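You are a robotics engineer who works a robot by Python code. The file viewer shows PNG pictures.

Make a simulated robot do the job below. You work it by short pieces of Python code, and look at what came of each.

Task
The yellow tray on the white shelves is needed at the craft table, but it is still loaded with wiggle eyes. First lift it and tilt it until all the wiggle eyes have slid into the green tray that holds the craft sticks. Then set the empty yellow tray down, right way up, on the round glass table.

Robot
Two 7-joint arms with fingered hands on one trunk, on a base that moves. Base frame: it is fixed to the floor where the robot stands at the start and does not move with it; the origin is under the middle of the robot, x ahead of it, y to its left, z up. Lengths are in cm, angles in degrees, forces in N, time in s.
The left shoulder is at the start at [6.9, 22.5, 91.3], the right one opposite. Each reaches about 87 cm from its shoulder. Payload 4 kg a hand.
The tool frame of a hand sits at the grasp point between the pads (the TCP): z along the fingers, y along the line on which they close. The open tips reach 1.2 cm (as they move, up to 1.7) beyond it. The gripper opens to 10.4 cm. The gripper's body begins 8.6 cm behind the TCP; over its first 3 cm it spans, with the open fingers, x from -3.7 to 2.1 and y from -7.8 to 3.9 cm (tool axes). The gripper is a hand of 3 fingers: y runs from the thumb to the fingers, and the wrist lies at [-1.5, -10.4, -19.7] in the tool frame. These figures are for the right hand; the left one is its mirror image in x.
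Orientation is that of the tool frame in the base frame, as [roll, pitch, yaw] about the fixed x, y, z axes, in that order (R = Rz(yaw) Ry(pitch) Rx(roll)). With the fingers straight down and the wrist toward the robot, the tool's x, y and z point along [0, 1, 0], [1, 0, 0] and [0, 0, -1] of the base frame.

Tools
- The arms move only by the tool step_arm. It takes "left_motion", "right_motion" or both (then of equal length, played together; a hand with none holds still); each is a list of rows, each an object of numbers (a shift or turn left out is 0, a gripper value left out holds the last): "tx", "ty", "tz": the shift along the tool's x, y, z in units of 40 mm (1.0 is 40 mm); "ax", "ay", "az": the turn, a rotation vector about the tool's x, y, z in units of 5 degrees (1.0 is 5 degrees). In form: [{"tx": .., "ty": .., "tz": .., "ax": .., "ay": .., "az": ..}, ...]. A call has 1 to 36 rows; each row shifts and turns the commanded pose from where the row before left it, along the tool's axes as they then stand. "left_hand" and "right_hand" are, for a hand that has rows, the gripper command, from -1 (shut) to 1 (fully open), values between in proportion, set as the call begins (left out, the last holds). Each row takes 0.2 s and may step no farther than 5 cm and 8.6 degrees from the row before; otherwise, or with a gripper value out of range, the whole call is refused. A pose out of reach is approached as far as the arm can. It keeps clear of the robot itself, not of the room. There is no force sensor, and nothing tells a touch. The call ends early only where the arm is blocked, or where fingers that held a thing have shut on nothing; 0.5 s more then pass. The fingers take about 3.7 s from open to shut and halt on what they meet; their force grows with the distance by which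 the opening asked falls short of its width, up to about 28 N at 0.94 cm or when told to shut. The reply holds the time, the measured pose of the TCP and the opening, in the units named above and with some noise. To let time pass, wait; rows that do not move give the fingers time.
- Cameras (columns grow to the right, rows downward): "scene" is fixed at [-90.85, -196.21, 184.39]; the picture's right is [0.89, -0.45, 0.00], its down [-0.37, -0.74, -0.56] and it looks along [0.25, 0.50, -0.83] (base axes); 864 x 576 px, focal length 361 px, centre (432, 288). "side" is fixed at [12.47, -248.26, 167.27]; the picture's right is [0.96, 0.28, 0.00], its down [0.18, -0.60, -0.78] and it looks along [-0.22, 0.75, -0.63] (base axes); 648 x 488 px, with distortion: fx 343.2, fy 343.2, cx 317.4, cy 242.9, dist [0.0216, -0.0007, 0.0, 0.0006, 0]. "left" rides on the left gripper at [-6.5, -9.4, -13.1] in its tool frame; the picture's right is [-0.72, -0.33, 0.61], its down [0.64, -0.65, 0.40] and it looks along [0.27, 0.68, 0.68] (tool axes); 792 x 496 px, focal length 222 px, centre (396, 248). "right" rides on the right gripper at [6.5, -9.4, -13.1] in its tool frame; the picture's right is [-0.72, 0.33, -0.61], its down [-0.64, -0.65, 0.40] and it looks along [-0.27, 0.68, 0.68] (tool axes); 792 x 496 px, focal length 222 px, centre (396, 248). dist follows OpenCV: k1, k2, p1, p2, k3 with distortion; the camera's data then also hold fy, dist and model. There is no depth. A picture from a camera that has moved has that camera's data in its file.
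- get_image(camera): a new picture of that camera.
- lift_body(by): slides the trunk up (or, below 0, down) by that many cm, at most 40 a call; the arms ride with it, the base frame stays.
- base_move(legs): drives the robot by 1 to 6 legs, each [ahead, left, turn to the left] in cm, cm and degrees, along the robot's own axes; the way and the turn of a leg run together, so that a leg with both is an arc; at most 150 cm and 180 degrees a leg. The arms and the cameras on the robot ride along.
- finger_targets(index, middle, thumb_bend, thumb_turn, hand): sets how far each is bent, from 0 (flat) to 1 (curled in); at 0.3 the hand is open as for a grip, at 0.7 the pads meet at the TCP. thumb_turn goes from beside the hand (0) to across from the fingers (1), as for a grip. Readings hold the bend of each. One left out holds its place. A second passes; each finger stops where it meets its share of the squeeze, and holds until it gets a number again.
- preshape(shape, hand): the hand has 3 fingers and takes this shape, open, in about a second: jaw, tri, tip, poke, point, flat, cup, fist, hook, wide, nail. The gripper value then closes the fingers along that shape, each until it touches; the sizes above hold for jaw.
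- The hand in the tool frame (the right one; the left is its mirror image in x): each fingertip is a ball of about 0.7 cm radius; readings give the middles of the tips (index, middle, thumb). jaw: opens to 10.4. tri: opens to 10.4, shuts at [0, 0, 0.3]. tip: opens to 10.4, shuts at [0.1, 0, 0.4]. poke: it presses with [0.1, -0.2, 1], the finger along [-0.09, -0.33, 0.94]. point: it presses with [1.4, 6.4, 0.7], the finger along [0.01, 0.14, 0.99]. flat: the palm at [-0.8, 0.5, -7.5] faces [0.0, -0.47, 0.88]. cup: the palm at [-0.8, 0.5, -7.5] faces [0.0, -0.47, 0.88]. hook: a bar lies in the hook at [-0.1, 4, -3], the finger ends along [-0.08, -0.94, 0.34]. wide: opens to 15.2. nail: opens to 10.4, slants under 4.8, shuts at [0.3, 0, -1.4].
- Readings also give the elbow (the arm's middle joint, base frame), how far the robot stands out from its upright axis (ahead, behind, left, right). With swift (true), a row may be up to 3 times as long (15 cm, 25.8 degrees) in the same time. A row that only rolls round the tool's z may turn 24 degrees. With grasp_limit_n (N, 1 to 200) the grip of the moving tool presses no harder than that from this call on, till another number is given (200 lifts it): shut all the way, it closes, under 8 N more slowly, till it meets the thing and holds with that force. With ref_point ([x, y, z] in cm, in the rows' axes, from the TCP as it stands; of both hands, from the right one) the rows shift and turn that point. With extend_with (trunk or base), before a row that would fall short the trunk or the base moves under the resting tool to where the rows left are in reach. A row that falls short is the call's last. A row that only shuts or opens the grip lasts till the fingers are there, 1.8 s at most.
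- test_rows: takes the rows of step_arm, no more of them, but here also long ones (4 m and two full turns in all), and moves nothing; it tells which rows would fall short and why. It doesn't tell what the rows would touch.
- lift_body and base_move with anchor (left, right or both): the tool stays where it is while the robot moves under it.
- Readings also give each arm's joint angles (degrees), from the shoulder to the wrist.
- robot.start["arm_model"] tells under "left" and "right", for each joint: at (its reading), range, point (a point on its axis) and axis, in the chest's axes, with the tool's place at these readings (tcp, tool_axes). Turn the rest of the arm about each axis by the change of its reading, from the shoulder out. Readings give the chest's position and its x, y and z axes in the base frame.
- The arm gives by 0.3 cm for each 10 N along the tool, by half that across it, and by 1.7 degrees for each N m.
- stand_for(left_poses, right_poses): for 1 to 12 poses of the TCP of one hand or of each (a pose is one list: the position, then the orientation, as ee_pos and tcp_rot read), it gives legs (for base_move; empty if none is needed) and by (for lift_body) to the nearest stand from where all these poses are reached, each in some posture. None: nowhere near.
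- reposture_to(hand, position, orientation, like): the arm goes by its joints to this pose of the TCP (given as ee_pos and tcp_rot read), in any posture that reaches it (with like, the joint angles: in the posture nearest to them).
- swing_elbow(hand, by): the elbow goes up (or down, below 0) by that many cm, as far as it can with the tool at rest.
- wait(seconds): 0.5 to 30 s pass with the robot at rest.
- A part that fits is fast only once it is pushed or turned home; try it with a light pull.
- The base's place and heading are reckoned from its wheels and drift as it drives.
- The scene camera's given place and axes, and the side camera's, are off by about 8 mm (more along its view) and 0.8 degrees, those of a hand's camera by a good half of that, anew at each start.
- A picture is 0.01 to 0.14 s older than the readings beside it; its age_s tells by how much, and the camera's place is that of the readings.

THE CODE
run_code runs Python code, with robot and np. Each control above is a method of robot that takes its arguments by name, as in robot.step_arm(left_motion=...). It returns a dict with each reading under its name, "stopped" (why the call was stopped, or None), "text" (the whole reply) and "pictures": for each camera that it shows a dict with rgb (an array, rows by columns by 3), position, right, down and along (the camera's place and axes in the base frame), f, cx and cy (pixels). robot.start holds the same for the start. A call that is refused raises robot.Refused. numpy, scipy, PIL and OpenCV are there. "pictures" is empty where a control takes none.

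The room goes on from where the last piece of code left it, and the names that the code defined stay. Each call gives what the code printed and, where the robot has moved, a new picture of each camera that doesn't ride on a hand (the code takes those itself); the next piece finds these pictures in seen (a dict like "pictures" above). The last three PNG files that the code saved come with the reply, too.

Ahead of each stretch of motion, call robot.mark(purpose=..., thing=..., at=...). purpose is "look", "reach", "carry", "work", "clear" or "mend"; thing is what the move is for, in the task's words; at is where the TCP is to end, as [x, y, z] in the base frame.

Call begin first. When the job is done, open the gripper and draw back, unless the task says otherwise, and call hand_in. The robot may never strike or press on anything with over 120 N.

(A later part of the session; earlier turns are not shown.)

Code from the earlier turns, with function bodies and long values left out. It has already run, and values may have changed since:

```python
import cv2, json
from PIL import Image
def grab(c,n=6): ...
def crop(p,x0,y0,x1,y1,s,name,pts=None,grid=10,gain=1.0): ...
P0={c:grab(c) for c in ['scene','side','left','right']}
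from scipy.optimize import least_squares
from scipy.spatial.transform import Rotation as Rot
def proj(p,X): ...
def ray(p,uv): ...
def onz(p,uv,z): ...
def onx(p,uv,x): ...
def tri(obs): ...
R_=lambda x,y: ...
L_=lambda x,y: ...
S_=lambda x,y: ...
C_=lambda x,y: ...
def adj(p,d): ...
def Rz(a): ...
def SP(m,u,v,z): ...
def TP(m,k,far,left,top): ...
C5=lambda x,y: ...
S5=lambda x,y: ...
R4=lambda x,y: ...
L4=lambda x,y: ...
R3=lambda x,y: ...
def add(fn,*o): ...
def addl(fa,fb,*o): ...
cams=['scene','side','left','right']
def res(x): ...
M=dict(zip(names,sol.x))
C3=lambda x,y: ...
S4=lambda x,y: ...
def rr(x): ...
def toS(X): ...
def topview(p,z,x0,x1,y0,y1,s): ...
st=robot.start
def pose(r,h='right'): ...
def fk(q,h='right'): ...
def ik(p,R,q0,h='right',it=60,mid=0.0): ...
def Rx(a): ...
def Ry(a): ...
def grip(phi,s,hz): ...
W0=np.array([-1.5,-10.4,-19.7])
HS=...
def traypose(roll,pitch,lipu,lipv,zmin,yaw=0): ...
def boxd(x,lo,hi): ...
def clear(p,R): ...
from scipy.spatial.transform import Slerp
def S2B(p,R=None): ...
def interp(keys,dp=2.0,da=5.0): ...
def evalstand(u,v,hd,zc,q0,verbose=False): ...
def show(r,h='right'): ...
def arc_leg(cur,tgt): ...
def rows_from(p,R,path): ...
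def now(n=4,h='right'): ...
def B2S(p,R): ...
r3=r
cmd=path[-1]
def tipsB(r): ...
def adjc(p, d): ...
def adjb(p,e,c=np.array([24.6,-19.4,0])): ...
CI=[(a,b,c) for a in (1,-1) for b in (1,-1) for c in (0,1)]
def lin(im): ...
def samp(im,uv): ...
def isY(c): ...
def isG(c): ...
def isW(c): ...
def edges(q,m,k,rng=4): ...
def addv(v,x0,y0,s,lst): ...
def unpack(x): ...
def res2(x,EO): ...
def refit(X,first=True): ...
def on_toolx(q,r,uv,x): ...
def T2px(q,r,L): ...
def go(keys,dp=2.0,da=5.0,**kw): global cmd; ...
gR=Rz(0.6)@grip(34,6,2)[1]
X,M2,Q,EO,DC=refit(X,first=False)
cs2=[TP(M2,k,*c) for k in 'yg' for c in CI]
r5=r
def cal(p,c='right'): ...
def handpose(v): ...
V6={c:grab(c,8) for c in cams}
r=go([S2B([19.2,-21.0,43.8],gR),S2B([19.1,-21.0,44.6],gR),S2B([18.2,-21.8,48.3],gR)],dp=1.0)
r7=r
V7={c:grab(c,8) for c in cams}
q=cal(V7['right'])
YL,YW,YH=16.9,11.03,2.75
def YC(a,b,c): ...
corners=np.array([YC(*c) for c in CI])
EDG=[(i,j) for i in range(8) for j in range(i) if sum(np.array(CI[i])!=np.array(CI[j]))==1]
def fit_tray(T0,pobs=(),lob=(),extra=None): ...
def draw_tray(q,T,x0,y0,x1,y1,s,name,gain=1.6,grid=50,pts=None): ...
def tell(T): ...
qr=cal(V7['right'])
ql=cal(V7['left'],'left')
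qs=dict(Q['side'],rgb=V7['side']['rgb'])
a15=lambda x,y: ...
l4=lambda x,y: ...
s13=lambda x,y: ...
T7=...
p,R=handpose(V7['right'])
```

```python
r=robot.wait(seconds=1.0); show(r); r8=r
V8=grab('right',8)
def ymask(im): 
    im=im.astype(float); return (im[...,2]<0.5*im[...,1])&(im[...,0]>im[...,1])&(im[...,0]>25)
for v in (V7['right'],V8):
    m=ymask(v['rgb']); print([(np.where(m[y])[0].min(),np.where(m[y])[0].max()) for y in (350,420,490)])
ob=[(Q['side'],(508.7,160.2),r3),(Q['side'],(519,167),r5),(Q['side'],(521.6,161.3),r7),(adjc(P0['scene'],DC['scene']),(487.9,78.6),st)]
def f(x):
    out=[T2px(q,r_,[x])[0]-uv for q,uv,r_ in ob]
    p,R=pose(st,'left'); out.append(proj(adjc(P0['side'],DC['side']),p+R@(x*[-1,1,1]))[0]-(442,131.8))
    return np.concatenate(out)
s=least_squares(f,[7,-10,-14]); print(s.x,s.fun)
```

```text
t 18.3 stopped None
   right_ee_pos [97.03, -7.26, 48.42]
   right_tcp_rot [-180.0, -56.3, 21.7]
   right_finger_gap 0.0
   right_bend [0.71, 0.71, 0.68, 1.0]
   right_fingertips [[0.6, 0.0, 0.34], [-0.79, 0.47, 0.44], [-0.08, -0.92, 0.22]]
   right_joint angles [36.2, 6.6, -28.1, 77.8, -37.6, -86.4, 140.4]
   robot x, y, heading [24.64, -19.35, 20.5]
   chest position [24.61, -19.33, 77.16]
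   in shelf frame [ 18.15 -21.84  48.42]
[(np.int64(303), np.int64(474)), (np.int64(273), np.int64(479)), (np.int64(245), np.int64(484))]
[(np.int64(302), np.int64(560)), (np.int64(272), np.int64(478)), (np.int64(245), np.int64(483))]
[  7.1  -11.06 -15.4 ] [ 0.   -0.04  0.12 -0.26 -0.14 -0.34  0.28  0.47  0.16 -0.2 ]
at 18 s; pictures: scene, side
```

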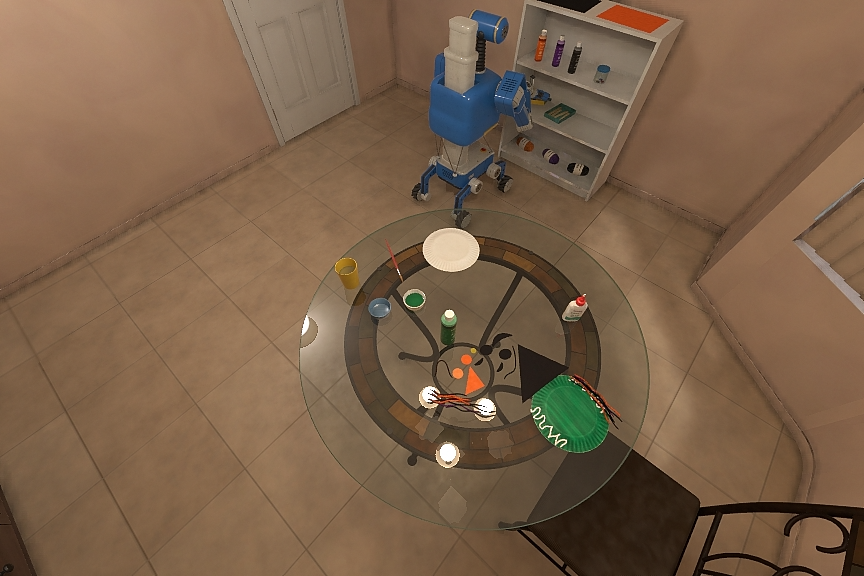

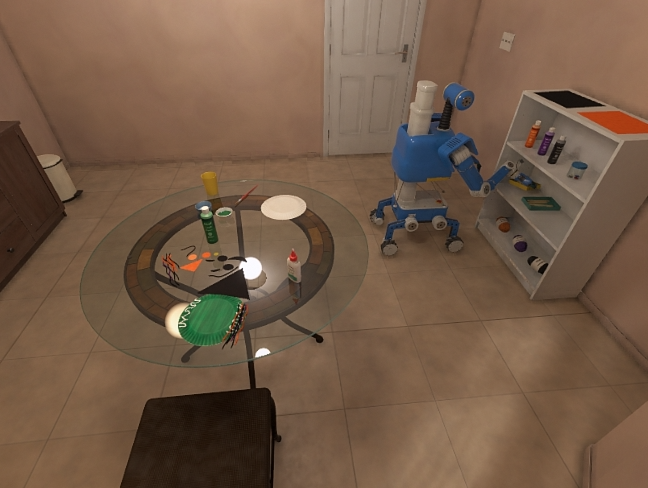

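```python
HS['cam']=(np.array([7.1,-11.06,-15.4]),2.3); HS['lens']=(np.array([6.6,-9.8,-13.6]),1.0)
HS['pipI']=(np.array([.8,3.6,-2.4]),1.); HS['pipM']=(np.array([-1.3,4.6,-2.0]),1.)
hp,hR=handpose(V7['right']); TH=(hR.T@(T7[0]+T7[1]@[0,-0.15,0]-hp),hR.T@T7[1])   # tray in hand
def hand_for(t,R): Rh=R@TH[1].T; return t-Rh@TH[0],Rh
gc=toS([M2['gx'],M2['gy'],41.46]); ga=M2['ga']-M['yaw']; print(gc,ga)
BOX={'board':([0,-80,39.7],[29,0,41.5]),'ceil':([0,-80,71.5],[29,0,73.4]),'side':([0,-2,0],[29,0,106]),'back':([27.8,-80,0],[29,0,106])}
def dists(x):
    d={b:boxd(x,lo,hi) for b,(lo,hi) in BOX.items()}; d['green']=boxd(Rz(-ga)@(x-gc),[-9.5,-6.45,0],[9.5,6.45,2.73]); return d
def clear(p,R,n=4):
    out=[]
    for k,(c,r) in HS.items():
        for b,d in dists(p+R@c).items(): out.append((round(float(d-r),1),k,b))
    return sorted(out)[:n]
def tclear(t,R):
    W=t+corners@R.T; ds=[dists(x) for i,j in EDG for x in np.linspace(W[i],W[j],12)]
    return {b:round(float(min(d[b] for d in ds)),1) for b in ds[0]}
def pourpose(roll,pitch,lu,lv,zmin,yaw=ga):
    l=gc+Rz(ga)@[lu,lv,0]; return traypose(roll,pitch,l[0],l[1],zmin,yaw)
plan=[(10,0,3.5,-1.5,46.0),(40,0,3.5,-1.5,45.4),(70,2,3.5,-1.5,45.0),(90,6,3,-1.5,44.9),(105,11,2.5,-1.5,44.9),(120,17,2,-1.5,44.9),(135,24,2,-1.5,44.9),(150,32,2,-1.5,45.2)]
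K=[]
for a in plan:
    t,R=pourpose(*a); h=hand_for(t,R); K.append(S2B(*h)); print(a,'g',R.T@[0,0,-1],'tcp',h[0],'wrist',h[0]+h[1]@W0); print('    ',clear(*h),tclear(t,R))
q=np.array(r8['right_joint angles']); cpos=np.array(r8['chest position']); cR=np.array(r8['chest axes']).T; prev=cmd
for k in K:
    for p,R in interp([prev,k],3,6): q,e=ik(cR.T@(p-cpos),cR.T@R,q)
    prev=k; print(q,toS(cpos+cR@fk(q)[2][3]))
print(robot.test_rows(right_motion=rows_from(*cmd,K))['text'])
```

```text
[ 17.15 -33.87  41.46] -7.047506452727381
(10, 0, 3.5, -1.5, 46.0) g [ 0.    0.17 -0.98] tcp [ 13.32 -52.32  50.75] wrist [ -1.08 -38.2   60.33]
     [(4.0, 'cam', 'ceil'), (4.9, 'wrist', 'ceil'), (6.7, 'lens', 'ceil'), (8.2, 'pipM', 'board')] {'board': 4.5, 'ceil': 19.9, 'side': 32.4, 'back': 7.4, 'green': 1.8}
(40, 0, 3.5, -1.5, 45.4) g [ 0.    0.64 -0.77] tcp [ 13.73 -49.01  57.91] wrist [ -0.28 -31.76  60.09]
     [(4.7, 'cam', 'ceil'), (5.1, 'wrist', 'ceil'), (6.5, 'lens', 'ceil'), (6.7, 'mount', 'ceil')] {'board': 3.9, 'ceil': 13.1, 'side': 32.4, 'back': 7.4, 'green': 1.2}
(70, 2, 3.5, -1.5, 45.0) g [ 0.03  0.94 -0.34] tcp [ 15.15 -42.06  62.09] wrist [  0.83 -25.76  56.84]
     [(3.7, 'knI', 'ceil'), (4.4, 'pipI', 'ceil'), (4.6, 'pipM', 'ceil'), (5.0, 'knM', 'ceil')] {'board': 3.5, 'ceil': 9.3, 'side': 32.4, 'back': 7.4, 'green': 0.8}
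(90, 6, 3, -1.5, 44.9) g [ 0.1   0.99 -0.  ] tcp [ 16.65 -36.32  62.7 ] wrist [  1.18 -22.75  54.04]
     [(3.3, 'pipM', 'ceil'), (3.9, 'pipI', 'ceil'), (4.0, 'knI', 'ceil'), (4.4, 'knM', 'ceil')] {'board': 3.4, 'ceil': 8.6, 'side': 32.4, 'back': 6.1, 'green': 0.7}
(105, 11, 2.5, -1.5, 44.9) g [0.19 0.95 0.25] tcp [ 18.2  -31.95  62.58] wrist [  1.17 -21.3   52.84]
     [(3.2, 'pipM', 'ceil'), (4.4, 'pipI', 'ceil'), (4.5, 'knM', 'ceil'), (4.8, 'knI', 'ceil')] {'board': 3.4, 'ceil': 7.8, 'side': 28.4, 'back': 4.7, 'green': 0.7}
(120, 17, 2, -1.5, 44.9) g [0.29 0.83 0.48] tcp [ 19.64 -27.81  61.23] wrist [  0.74 -20.61  51.77]
     [(4.0, 'wrist', 'board'), (4.3, 'cam', 'board'), (4.5, 'pipM', 'ceil'), (5.9, 'knM', 'ceil')] {'board': 3.4, 'ceil': 8.1, 'side': 24.5, 'back': 3.5, 'green': 0.7}
(135, 24, 2, -1.5, 44.9) g [0.41 0.65 0.65] tcp [ 21.05 -24.2   58.81] wrist [  0.35 -20.8   51.14]
     [(1.7, 'cam', 'board'), (3.3, 'wrist', 'board'), (4.3, 'lens', 'board'), (5.7, 'wrist', 'green')] {'board': 3.4, 'ceil': 9.4, 'side': 21.1, 'back': 2.0, 'green': 0.7}
(150, 32, 2, -1.5, 45.2) g [0.53 0.42 0.73] tcp [ 21.51 -21.27  55.96] wrist [ -0.37 -21.8   51.55]
     [(0.4, 'cam', 'board'), (2.8, 'lens', 'board'), (3.8, 'wrist', 'board'), (5.7, 'cam', 'green')] {'board': 3.7, 'ceil': 11.3, 'side': 18.5, 'back': 1.5, 'green': 1.0}
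[ 22.37  29.81  -7.66  91.08 -24.72 -80.58 133.57] [-31.78 -44.04  52.78]
[ 27.94  33.24 -22.27  91.19 -45.1  -88.79 126.26] [-29.26 -44.64  54.8 ]
[ 35.38  33.39 -38.11  84.98 -62.58 -92.65 114.51] [-26.01 -43.44  56.7 ]
[ 39.87  32.36 -47.87  79.74 -70.4  -90.77 104.14] [-24.17 -42.18  57.71]
[ 42.85  32.23 -54.    77.57 -72.84 -85.71  94.77] [-23.06 -41.64  58.6 ]
[ 45.    32.9  -59.51  76.89 -73.05 -78.12  85.92] [-22.39 -41.62  59.4 ]
[ 46.97  34.51 -64.38  77.13 -70.93 -68.    78.08] [-21.89 -42.12  60.4 ]
[ 48.81  38.03 -68.54  80.28 -65.91 -55.96  69.92] [-21.69 -43.58  61.87]
every row is in reach
right fingertips at the last pose, as now bent (base frame): [[100.2, -5.2, 55.6], [100.3, -5.7, 56.9], [100.0, -6.2, 55.5]]
at 18 s; pictures: scene, side
```

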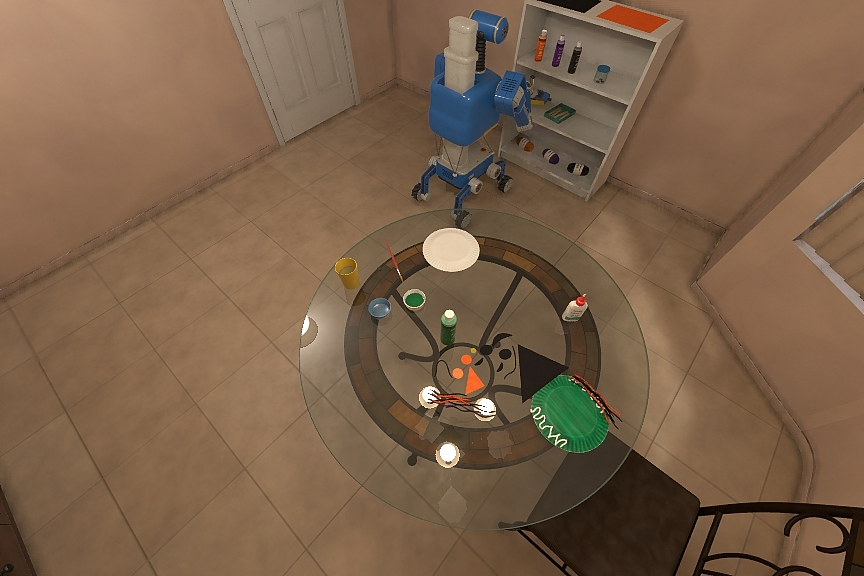

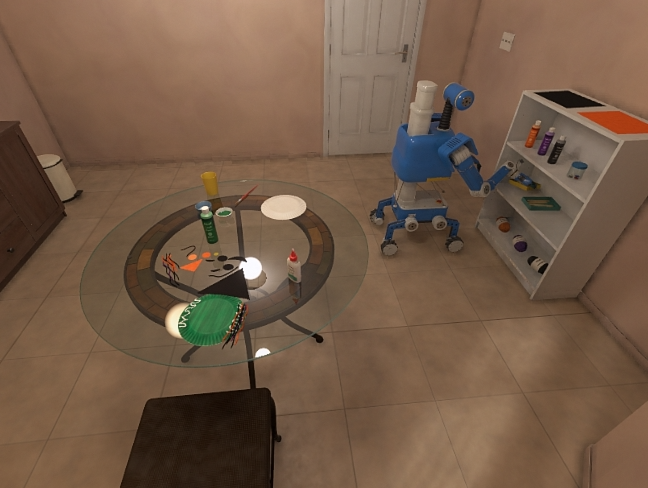

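```python
def play(path,**kw):
    global cmd
    r=robot.step_arm(right_motion=rows_from(*cmd,path),**kw); cmd=path[-1]; show(r)
    p,R=pose(r); print('   err',p-cmd[0],np.degrees(Rot.from_matrix(R@cmd[1].T).as_rotvec()))
    return r
plan=np.array([(10,0,4,-2.2,46.0),(40,0,4,-2.2,45.6),(70,2,4,-2.2,45.2),(90,5,4,-2.2,44.7),(105,9,4,-2.2,44.6),(120,15,3.3,-2.2,44.6),(135,24,2,-2.2,44.9),(150,33,1.5,-2.2,45.8)])
def PP(roll): return pourpose(*[np.interp(roll,plan[:,0],plan[:,i]) for i in range(5)])
def PH(roll): return S2B(*hand_for(*PP(roll)))
A=PH(10); n=16; sl=Slerp([0,1],Rot.from_matrix([cmd[1],A[1]])); path=[]
for i in range(1,n+1):
    s=i/n; s=0.5*s+0.5*(3*s*s-2*s**3); p=cmd[0]+(A[0]-cmd[0])*s; p[2]=cmd[0][2]+(A[0][2]-cmd[0][2])*np.sin(min(1,s/0.6)*np.pi/2); path.append((p,sl(s).as_matrix()))
def check(path):
    hc=min(clear(*B2S(p,R))[0] for p,R in path); tc=[tclear(*B2S(p+R@TH[0],R@TH[1])) for p,R in path]
    tc={k:min(t[k] for t in tc) for k in tc[0]}; print('hand',hc,'tray',tc); return hc,tc
path2=[PH(a) for a in np.linspace(10,72,21)[1:]]
hc,tc=check(path); check(path2)
assert hc[0]>2.5 and tc['green']>1
robot.mark(purpose='carry',thing='yellow tray',at=[float(v) for v in A[0]])
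r=play(path); r9=r
V9=grab('right',4)
if r['stopped'] is None:
    robot.mark(purpose='work',thing='yellow tray, tilted so the wiggle eyes slide into the green tray',at=[float(v) for v in PH(128)[0]])
    r=play(path2); r10=r
V10={c:grab(c,6) for c in cams}
def Tnow(v): p,R=handpose(v); return p+R@TH[0],R@TH[1]
draw_tray(cal(V9),Tnow(V9),0,0,792,496,1.2,'r0.png')
draw_tray(cal(V10['right']),Tnow(V10['right']),0,0,792,496,1.5,'r.png')
draw_tray(dict(Q['side'],rgb=V10['side']['rgb']),Tnow(V10['right']),480,145,580,225,12,'s.png',gain=2,grid=10)
```

```text
hand (3.4, 'pipM', 'green') tray {'board': 2.0, 'ceil': 19.8, 'side': 3.2, 'back': 4.8, 'green': 1.7}
hand (3.4, 'knI', 'ceil') tray {'board': 3.7, 'ceil': 9.0, 'side': 33.2, 'back': 7.0, 'green': 1.0}
t 22.7 stopped None
   right_ee_pos [104.14, -37.99, 50.9]
   right_tcp_rot [-179.1, -56.8, 6.9]
   right_finger_gap 0.0
   right_bend [0.71, 0.71, 0.68, 1.0]
   right_fingertips [[0.63, 0.11, 0.4], [-1.19, 0.3, 0.32], [-0.08, -0.92, 0.22]]
   right_joint angles [22.9, 31.5, -8.4, 90.7, -23.1, -80.6, 134.0]
   robot x, y, heading [24.64, -19.35, 20.5]
   chest position [24.68, -19.53, 77.32]
   in shelf frame [ 13.65 -53.06  50.9 ]
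   err [-0.08 -0.01  0.15] [-0.18  0.18  0.18]
t 27.1 stopped None
   right_ee_pos [102.02, -27.28, 62.54]
   right_tcp_rot [103.2, -26.0, 65.6]
   right_finger_gap 0.0
   right_bend [0.7, 0.72, 0.68, 1.0]
   right_fingertips [[0.63, 0.11, 0.4], [-0.99, 0.09, 0.3], [0.21, -0.89, 0.16]]
   right_joint angles [37.1, 35.0, -40.7, 84.3, -61.5, -93.8, 114.3]
   robot x, y, heading [24.64, -19.35, 20.5]
   chest position [24.69, -19.51, 77.33]
   in shelf frame [ 15.55 -42.31  62.54]
   err [-0.15 -0.1   0.14] [ 0.07 -0.19 -0.35]
at 27 s; pictures: scene, side, r0.png, r.png, s.png
```

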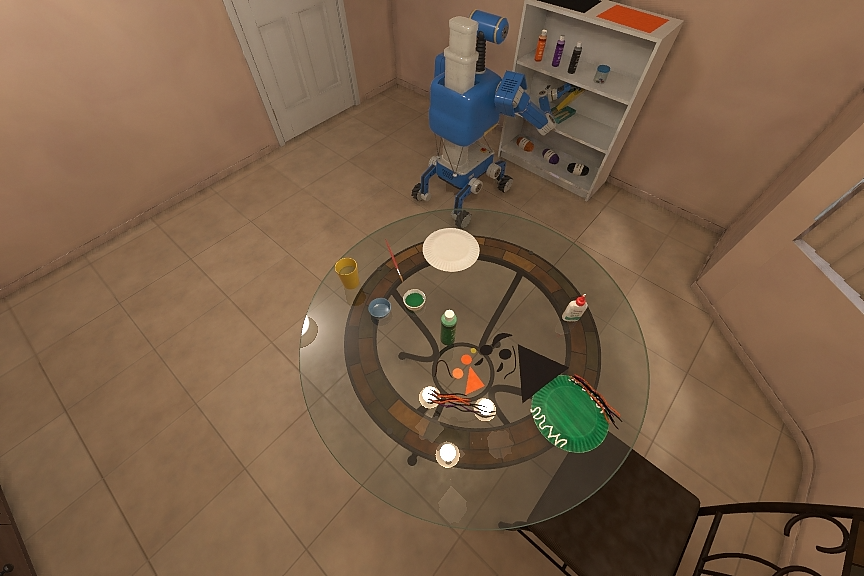

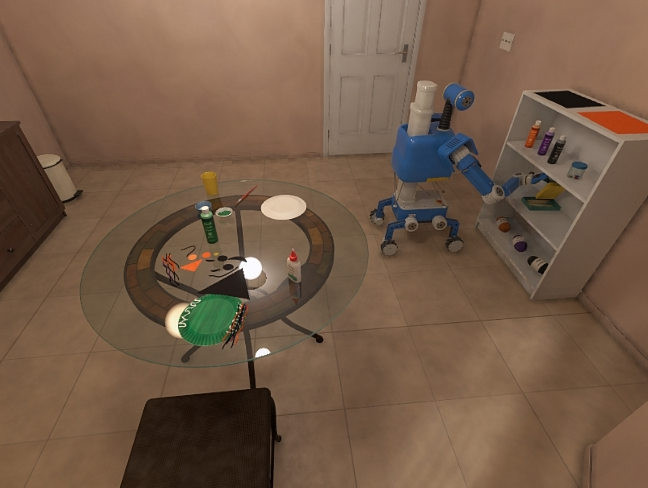

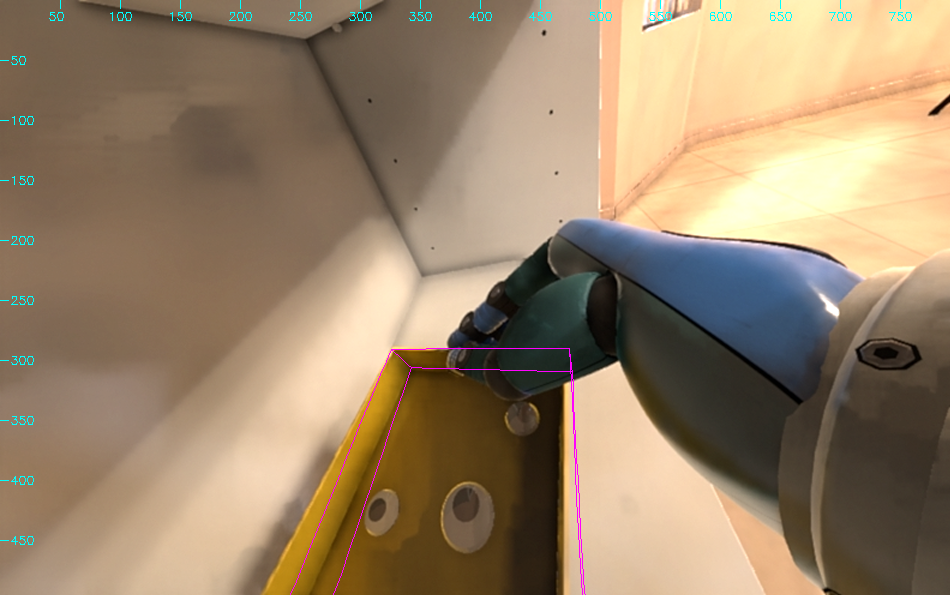

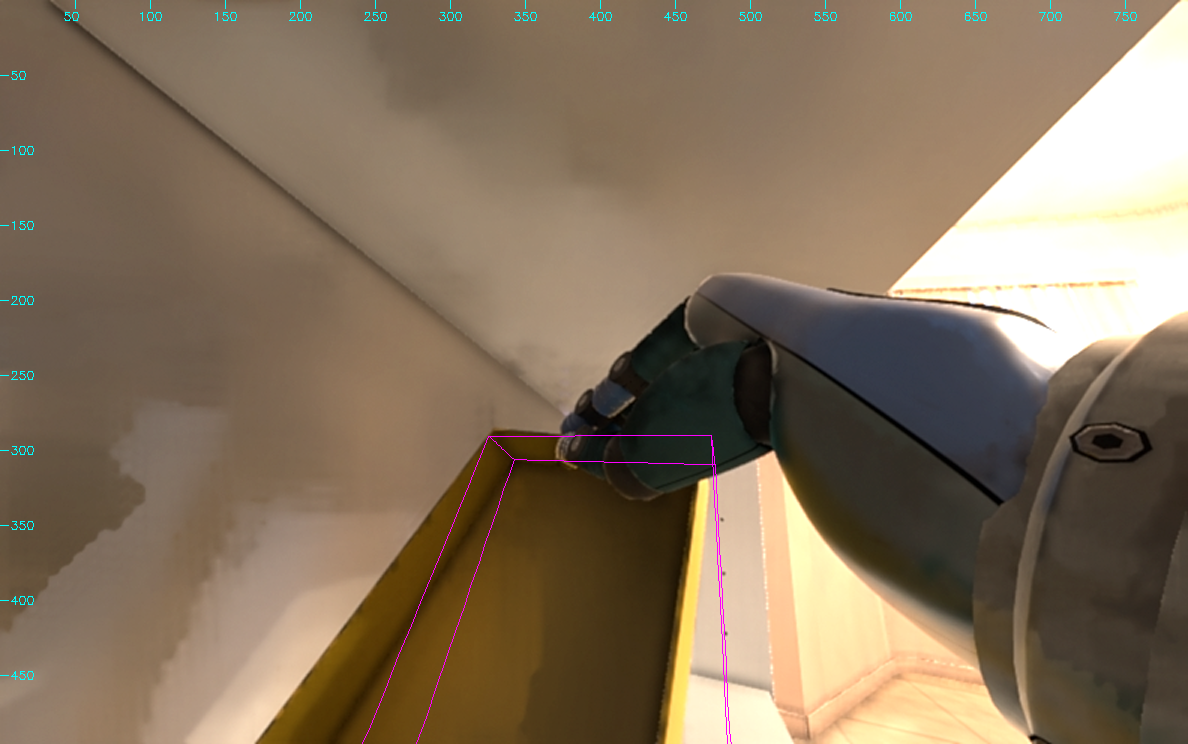

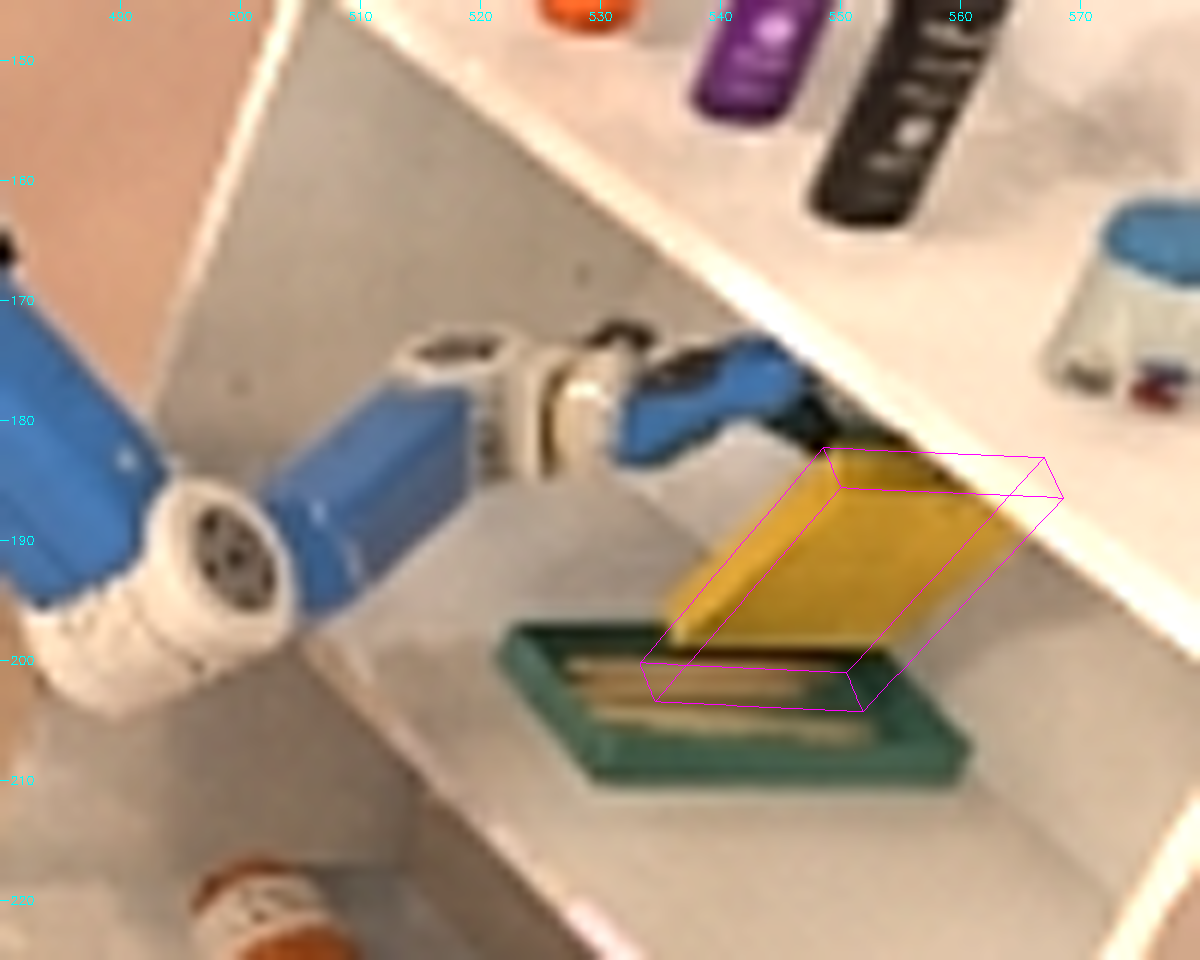

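```python
def yness(im):
    im=im.astype(float); return (im[...,1]-im[...,2])/(im[...,1]+im[...,2]+8)*(im[...,0]>im[...,1])
def hand_edges(q):
    y=yness(cv2.GaussianBlur(q['rgb'],(0,0),0.7)); m=(y>0.33).astype(np.uint8)
    n,lab,stt,_=cv2.connectedComponentsWithStats(m); m=lab==1+np.argmax(stt[1:,4]); L=[]
    B=q['rgb'][...,2].astype(float)
    def sub(prof,i):   # prof runs from outside to inside
        seg=prof[i-4:i+3]; f=(seg-seg[0])/(seg[-1]-seg[0]+1e-6); k=np.argmax(f>.5); return i-4+k-1+(.5-f[k-1])/(f[k]-f[k-1])+.5-0.35
    for v in range(325,494,14):
        w=np.where(m[v,:520])[0]
        if len(w)<20: continue
        L.append((q,np.array([sub(B[v],w.min()),v+.5]),YC(1,1,1),YC(1,-1,1)))
        if v>335: L.append((q,np.array([792-sub(B[v,::-1],791-w.max()),v+.5]),'near',None))
    for u in range(340,368,4):
        w=np.where(m[:,u])[0]; L.append((q,np.array([u+.5,sub(B[:,u],w.min())]),YC(1,-1,1),YC(-1,-1,1)))
    return L
def fit_hand(v,r,pobs=(),lob=()):
    q=cal(v); p,R=handpose(v); L=hand_edges(q); T=(p+R@TH[0],R@TH[1])
    ti=[p+R@np.array(t) for t in r['right_fingertips']]; mid=.35*ti[0]+.15*ti[1]+.5*ti[2]
    for it in range(2):
        top=0 if (T[1].T@(q['position']-T[0]))[0]<-YW/2 else 1
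        LL=[(a,b,YC(-1,1,top),YC(-1,-1,top)) if isinstance(c,str) else (a,b,c,d) for a,b,c,d in L]
        T=fit_tray(T,pobs,LL+list(lob),extra=lambda t,Rt:(Rt.T@(mid-t)-[0.8,-8.55,1.72])/[.3,.15,.3])
    print('tips in tray',[T[1].T@(t-T[0]) for t in ti]); print('turn in hand',np.degrees(Rot.from_matrix(R.T@T[1]@TH[1].T).as_rotvec()))
    return T
qs=dict(Q['side'],rgb=V10['side']['rgb']); qc=dict(Q['scene'],rgb=V10['scene']['rgb'])
T10=fit_hand(V10['right'],r10); tell(T10)
draw_tray(cal(V10['right']),T10,150,260,520,496,3,'r.png',gain=2.5)
draw_tray(qs,T10,510,165,580,220,16,'s.png',gain=2,grid=10)
draw_tray(qc,T10,530,75,600,130,16,'s2.png',gain=2,grid=10)
```

```text
res [ 0.23  0.04 -1.07  0.2  -0.34  0.1  -0.03  0.    0.14  0.12  0.09  0.06  0.32 -0.01  0.1  -0.09  0.32 -0.09  0.16 -0.09  0.32 -0.06 -0.08 -0.09 -0.82 -0.32
 -0.2  -0.1  -0.02  0.19  0.15  0.25 -0.91  0.02  0.95]
res [ 0.23  0.04 -1.07  0.2  -0.34  0.09 -0.03  0.    0.14  0.12  0.09  0.06  0.32 -0.01  0.11 -0.08  0.32 -0.09  0.16 -0.09  0.32 -0.05 -0.08 -0.08 -0.82 -0.34
 -0.21 -0.11 -0.02  0.2   0.16  0.26 -0.92  0.01  0.94]
tips in tray [array([ 0.87, -9.04,  2.34]), array([-0.05, -9.07,  1.  ]), array([ 0.46, -8.05,  2.06])]
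turn in hand [ 1.86 -2.94 14.33]
tray centre [ 16.31 -39.25  53.85] rpy [-58.71  -2.15 -12.06]
   (1, 1, 0) [ 22.89 -36.17  46.85]
   (1, 1, 1) [ 23.32 -33.86  48.27]
   (1, -1, 0) [ 20.52 -44.64  61.28]
   (1, -1, 1) [ 20.96 -42.33  62.7 ]
   (-1, 1, 0) [ 12.11 -33.87  46.43]
   (-1, 1, 1) [ 12.55 -31.56  47.86]
   (-1, -1, 0) [  9.74 -42.34  60.86]
   (-1, -1, 1) [ 10.18 -40.03  62.29]
at 27 s; pictures: r.png, s.png, s2.png
```

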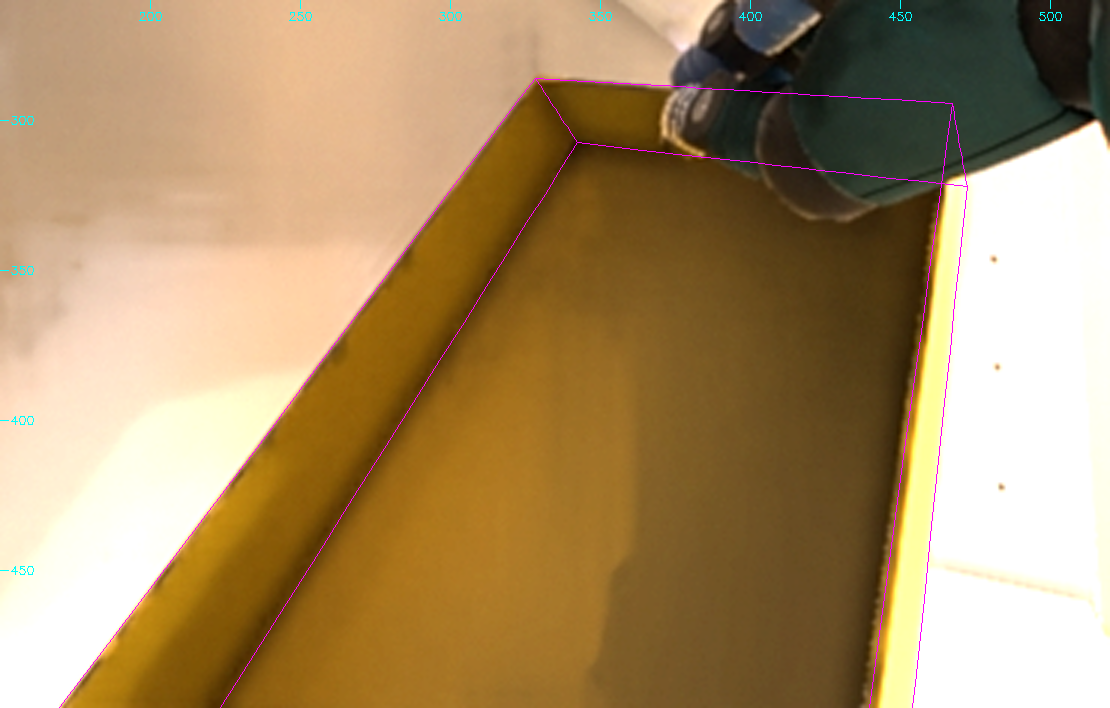

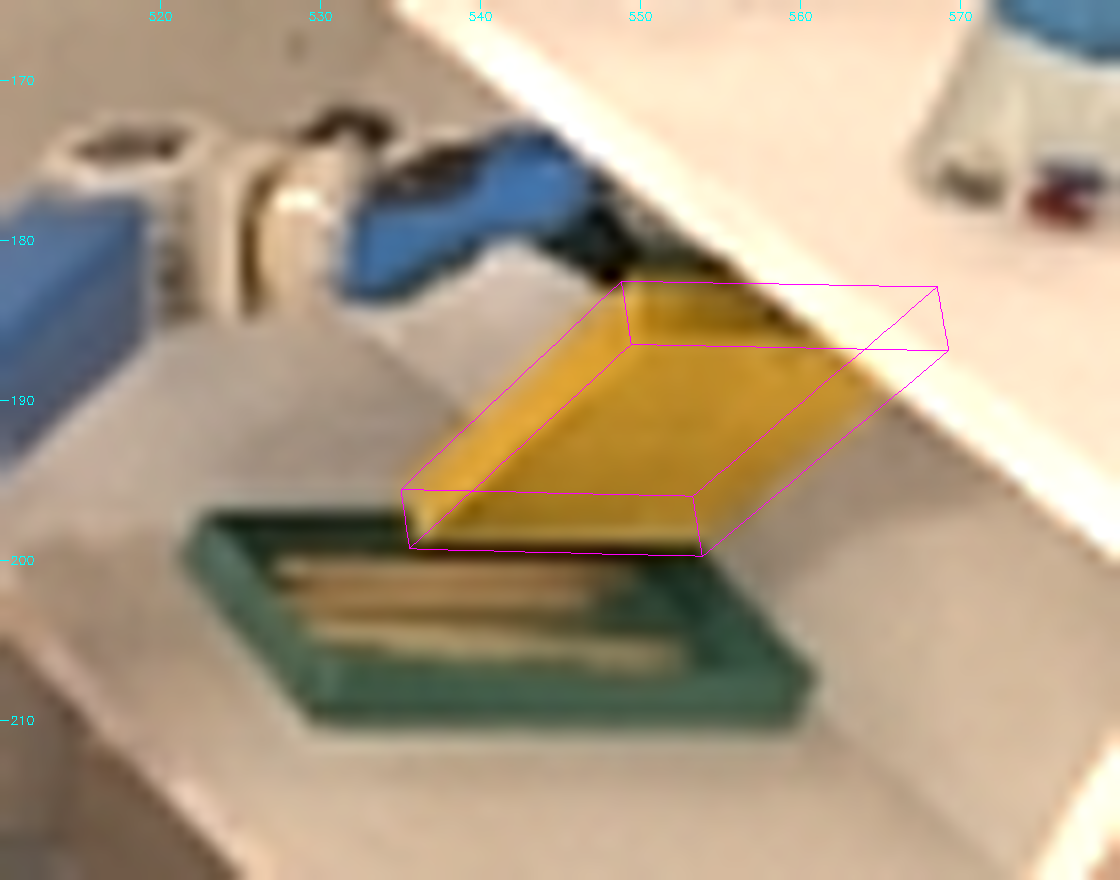

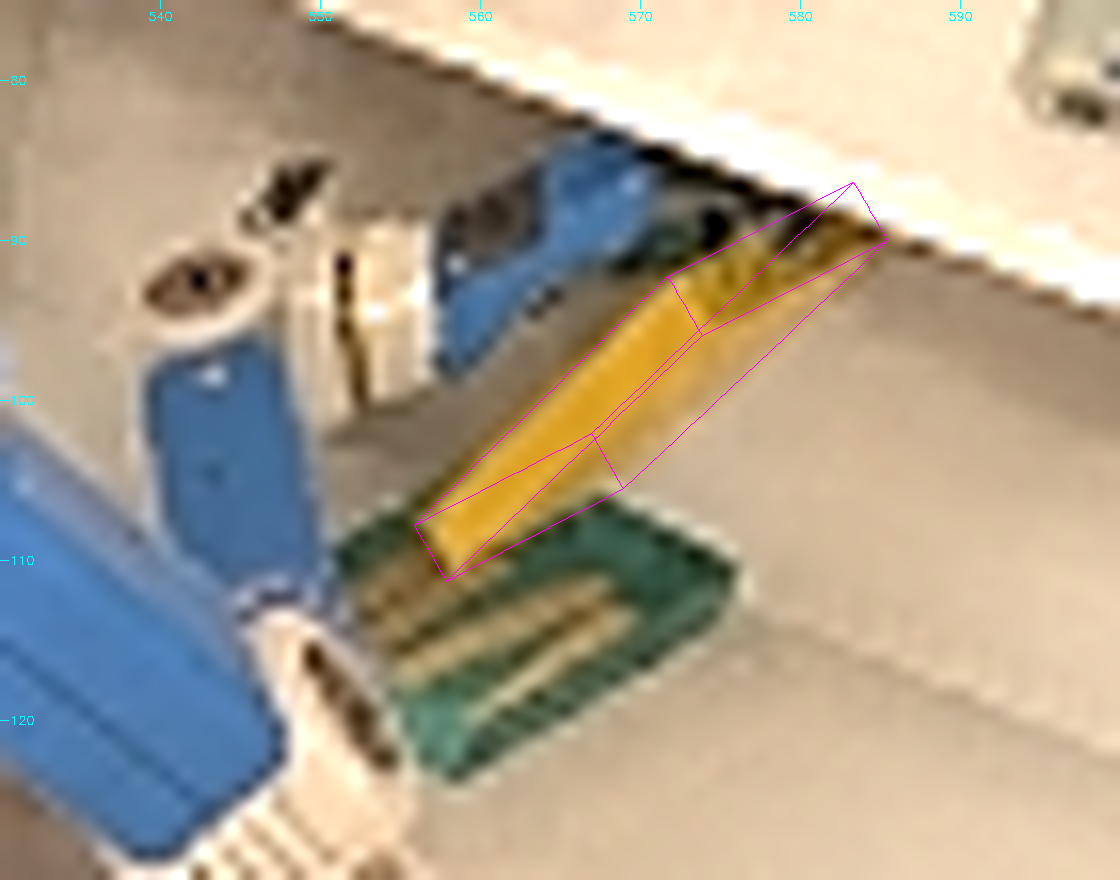

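```python
def setTH(v,T):
    global TH
    p,R=handpose(v); TH=(R.T@(T[0]-p),R.T@T[1])
TH7=TH; setTH(V10['right'],T10); TH10=TH
plan=np.array([(59,-2,5.9,0.7,46.3,-12),(72,2,4.4,-1.5,45.4,-9),(88,6,3.2,-2.7,44.7,-7),(105,10,3,-2.7,44.6,-7),(120,16,2.5,-2.7,44.6,-7),(135,24,2,-2.2,44.9,-7),(150,33,1.5,-2.2,45.8,-7)])
def PP(roll): return pourpose(*[np.interp(roll,plan[:,0],plan[:,i]) for i in range(6)])
for a in plan[:,0]: print(a,toS(PH(a)[0]),end=' '); check([PH(a)])
path=[PH(a) for a in np.linspace(59,88,12)[1:]]
hc,tc=check(path); assert hc[0]>2.3
r=play(path); r11=r
V11={c:grab(c,6) for c in cams}
def look(V,r):
    T=fit_hand(V['right'],r); tell(T)
    for c in [(1,1,1),(-1,1,1)]: print('lip in green frame',Rz(-ga)@(toS(T[0]+T[1]@YC(*c))-gc))
    print('g',T[1].T@[0,0,-1])
    draw_tray(cal(V['right']),T,0,0,792,496,1.5,'r.png',gain=2)
    draw_tray(dict(Q['side'],rgb=V['side']['rgb']),T,505,165,580,220,15,'s.png',gain=2,grid=10)
    draw_tray(dict(Q['scene'],rgb=V['scene']['rgb']),T,530,75,600,130,15,'s2.png',gain=2,grid=10)
    return T
T11=look(V11,r11)
```

```text
59.0 [ 15.4  -42.08  62.42] hand (3.4, 'knI', 'ceil') tray {'board': 4.8, 'ceil': 8.9, 'side': 29.6, 'back': 4.7, 'green': 2.1}
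72.0 [ 15.69 -41.17  62.73] hand (3.3, 'pipM', 'ceil') tray {'board': 3.9, 'ceil': 8.8, 'side': 32.2, 'back': 6.5, 'green': 1.2}
88.0 [ 16.38 -37.87  62.61] hand (3.1, 'pipM', 'ceil') tray {'board': 3.2, 'ceil': 8.8, 'side': 33.6, 'back': 6.1, 'green': 0.5}
105.0 [ 17.99 -32.89  62.25] hand (3.5, 'pipM', 'ceil') tray {'board': 3.1, 'ceil': 8.2, 'side': 29.6, 'back': 4.7, 'green': 0.4}
120.0 [ 19.43 -28.77  60.9 ] hand (3.4, 'cam', 'board') tray {'board': 3.1, 'ceil': 8.5, 'side': 25.7, 'back': 3.4, 'green': 0.4}
135.0 [ 20.65 -24.67  58.78] hand (2.5, 'cam', 'board') tray {'board': 3.4, 'ceil': 9.4, 'side': 21.8, 'back': 2.1, 'green': 0.7}
150.0 [ 20.78 -21.74  56.53] hand (3.1, 'cam', 'board') tray {'board': 4.3, 'ceil': 10.6, 'side': 19.1, 'back': 2.0, 'green': 1.6}
hand (3.0, 'pipM', 'ceil') tray {'board': 3.2, 'ceil': 8.6, 'side': 30.1, 'back': 5.1, 'green': 0.5}
t 29.8 stopped None
   right_ee_pos [101.2, -22.67, 62.71]
   right_tcp_rot [94.6, 2.9, 73.6]
   right_finger_gap 0.0
   right_bend [0.7, 0.72, 0.68, 1.0]
   right_fingertips [[0.64, 0.35, 0.35], [-0.99, 0.22, 0.17], [0.25, -0.81, 0.28]]
   right_joint angles [37.9, 41.2, -51.1, 87.1, -68.2, -84.2, 97.8]
   robot x, y, heading [24.64, -19.35, 20.5]
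   chest position [24.69, -19.51, 77.34]
   in shelf frame [ 16.45 -37.71  62.71]
   err [0.01 0.17 0.1 ] [0.33 0.21 0.02]
res [ 0.85  0.69  0.88  0.43 -1.25  0.31 -1.97  0.18 -3.07  0.12 -4.45  0.03 -0.99 -0.03  3.93 -0.06  3.45 -0.08  1.32 -0.26  0.71 -0.29 -0.01 -0.34 -0.46 -3.18
 -2.25 -1.41 -0.54  0.53  1.45  2.14 -3.4   0.99  0.35]
res [ 0.82  0.66  0.93  0.41 -1.21  0.29 -1.93  0.17 -3.04  0.11 -4.43  0.03 -0.97 -0.03  3.94 -0.06  3.46 -0.07  1.32 -0.25  0.71 -0.27 -0.02 -0.32 -0.48 -3.22
 -2.29 -1.43 -0.54  0.55  1.49  2.19 -3.41  0.93  0.3 ]
tips in tray [array([-0.1 , -8.92,  2.34]), array([-0.88, -9.03,  0.9 ]), array([-0.11, -7.87,  1.71])]
turn in hand [14.38 -8.55  6.87]
tray centre [ 14.68 -36.91  54.09] rpy [-75.66  15.64 -14.54]
   (1, 1, 0) [ 18.21 -35.67  44.71]
   (1, 1, 1) [ 19.05 -33.13  45.37]
   (1, -1, 0) [ 21.43 -40.83  60.48]
   (1, -1, 1) [ 22.28 -38.29  61.14]
   (-1, 1, 0) [  7.92 -33.    47.69]
   (-1, 1, 1) [  8.77 -30.47  48.34]
   (-1, -1, 0) [ 11.15 -38.16  63.46]
   (-1, -1, 1) [ 11.99 -35.63  64.11]
lip in green frame [1.8  0.97 3.91]
lip in green frame [-8.73  2.35  6.88]
g [ 0.27  0.93 -0.24]
at 30 s; pictures: scene, side, r.png, s.png, s2.png
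```

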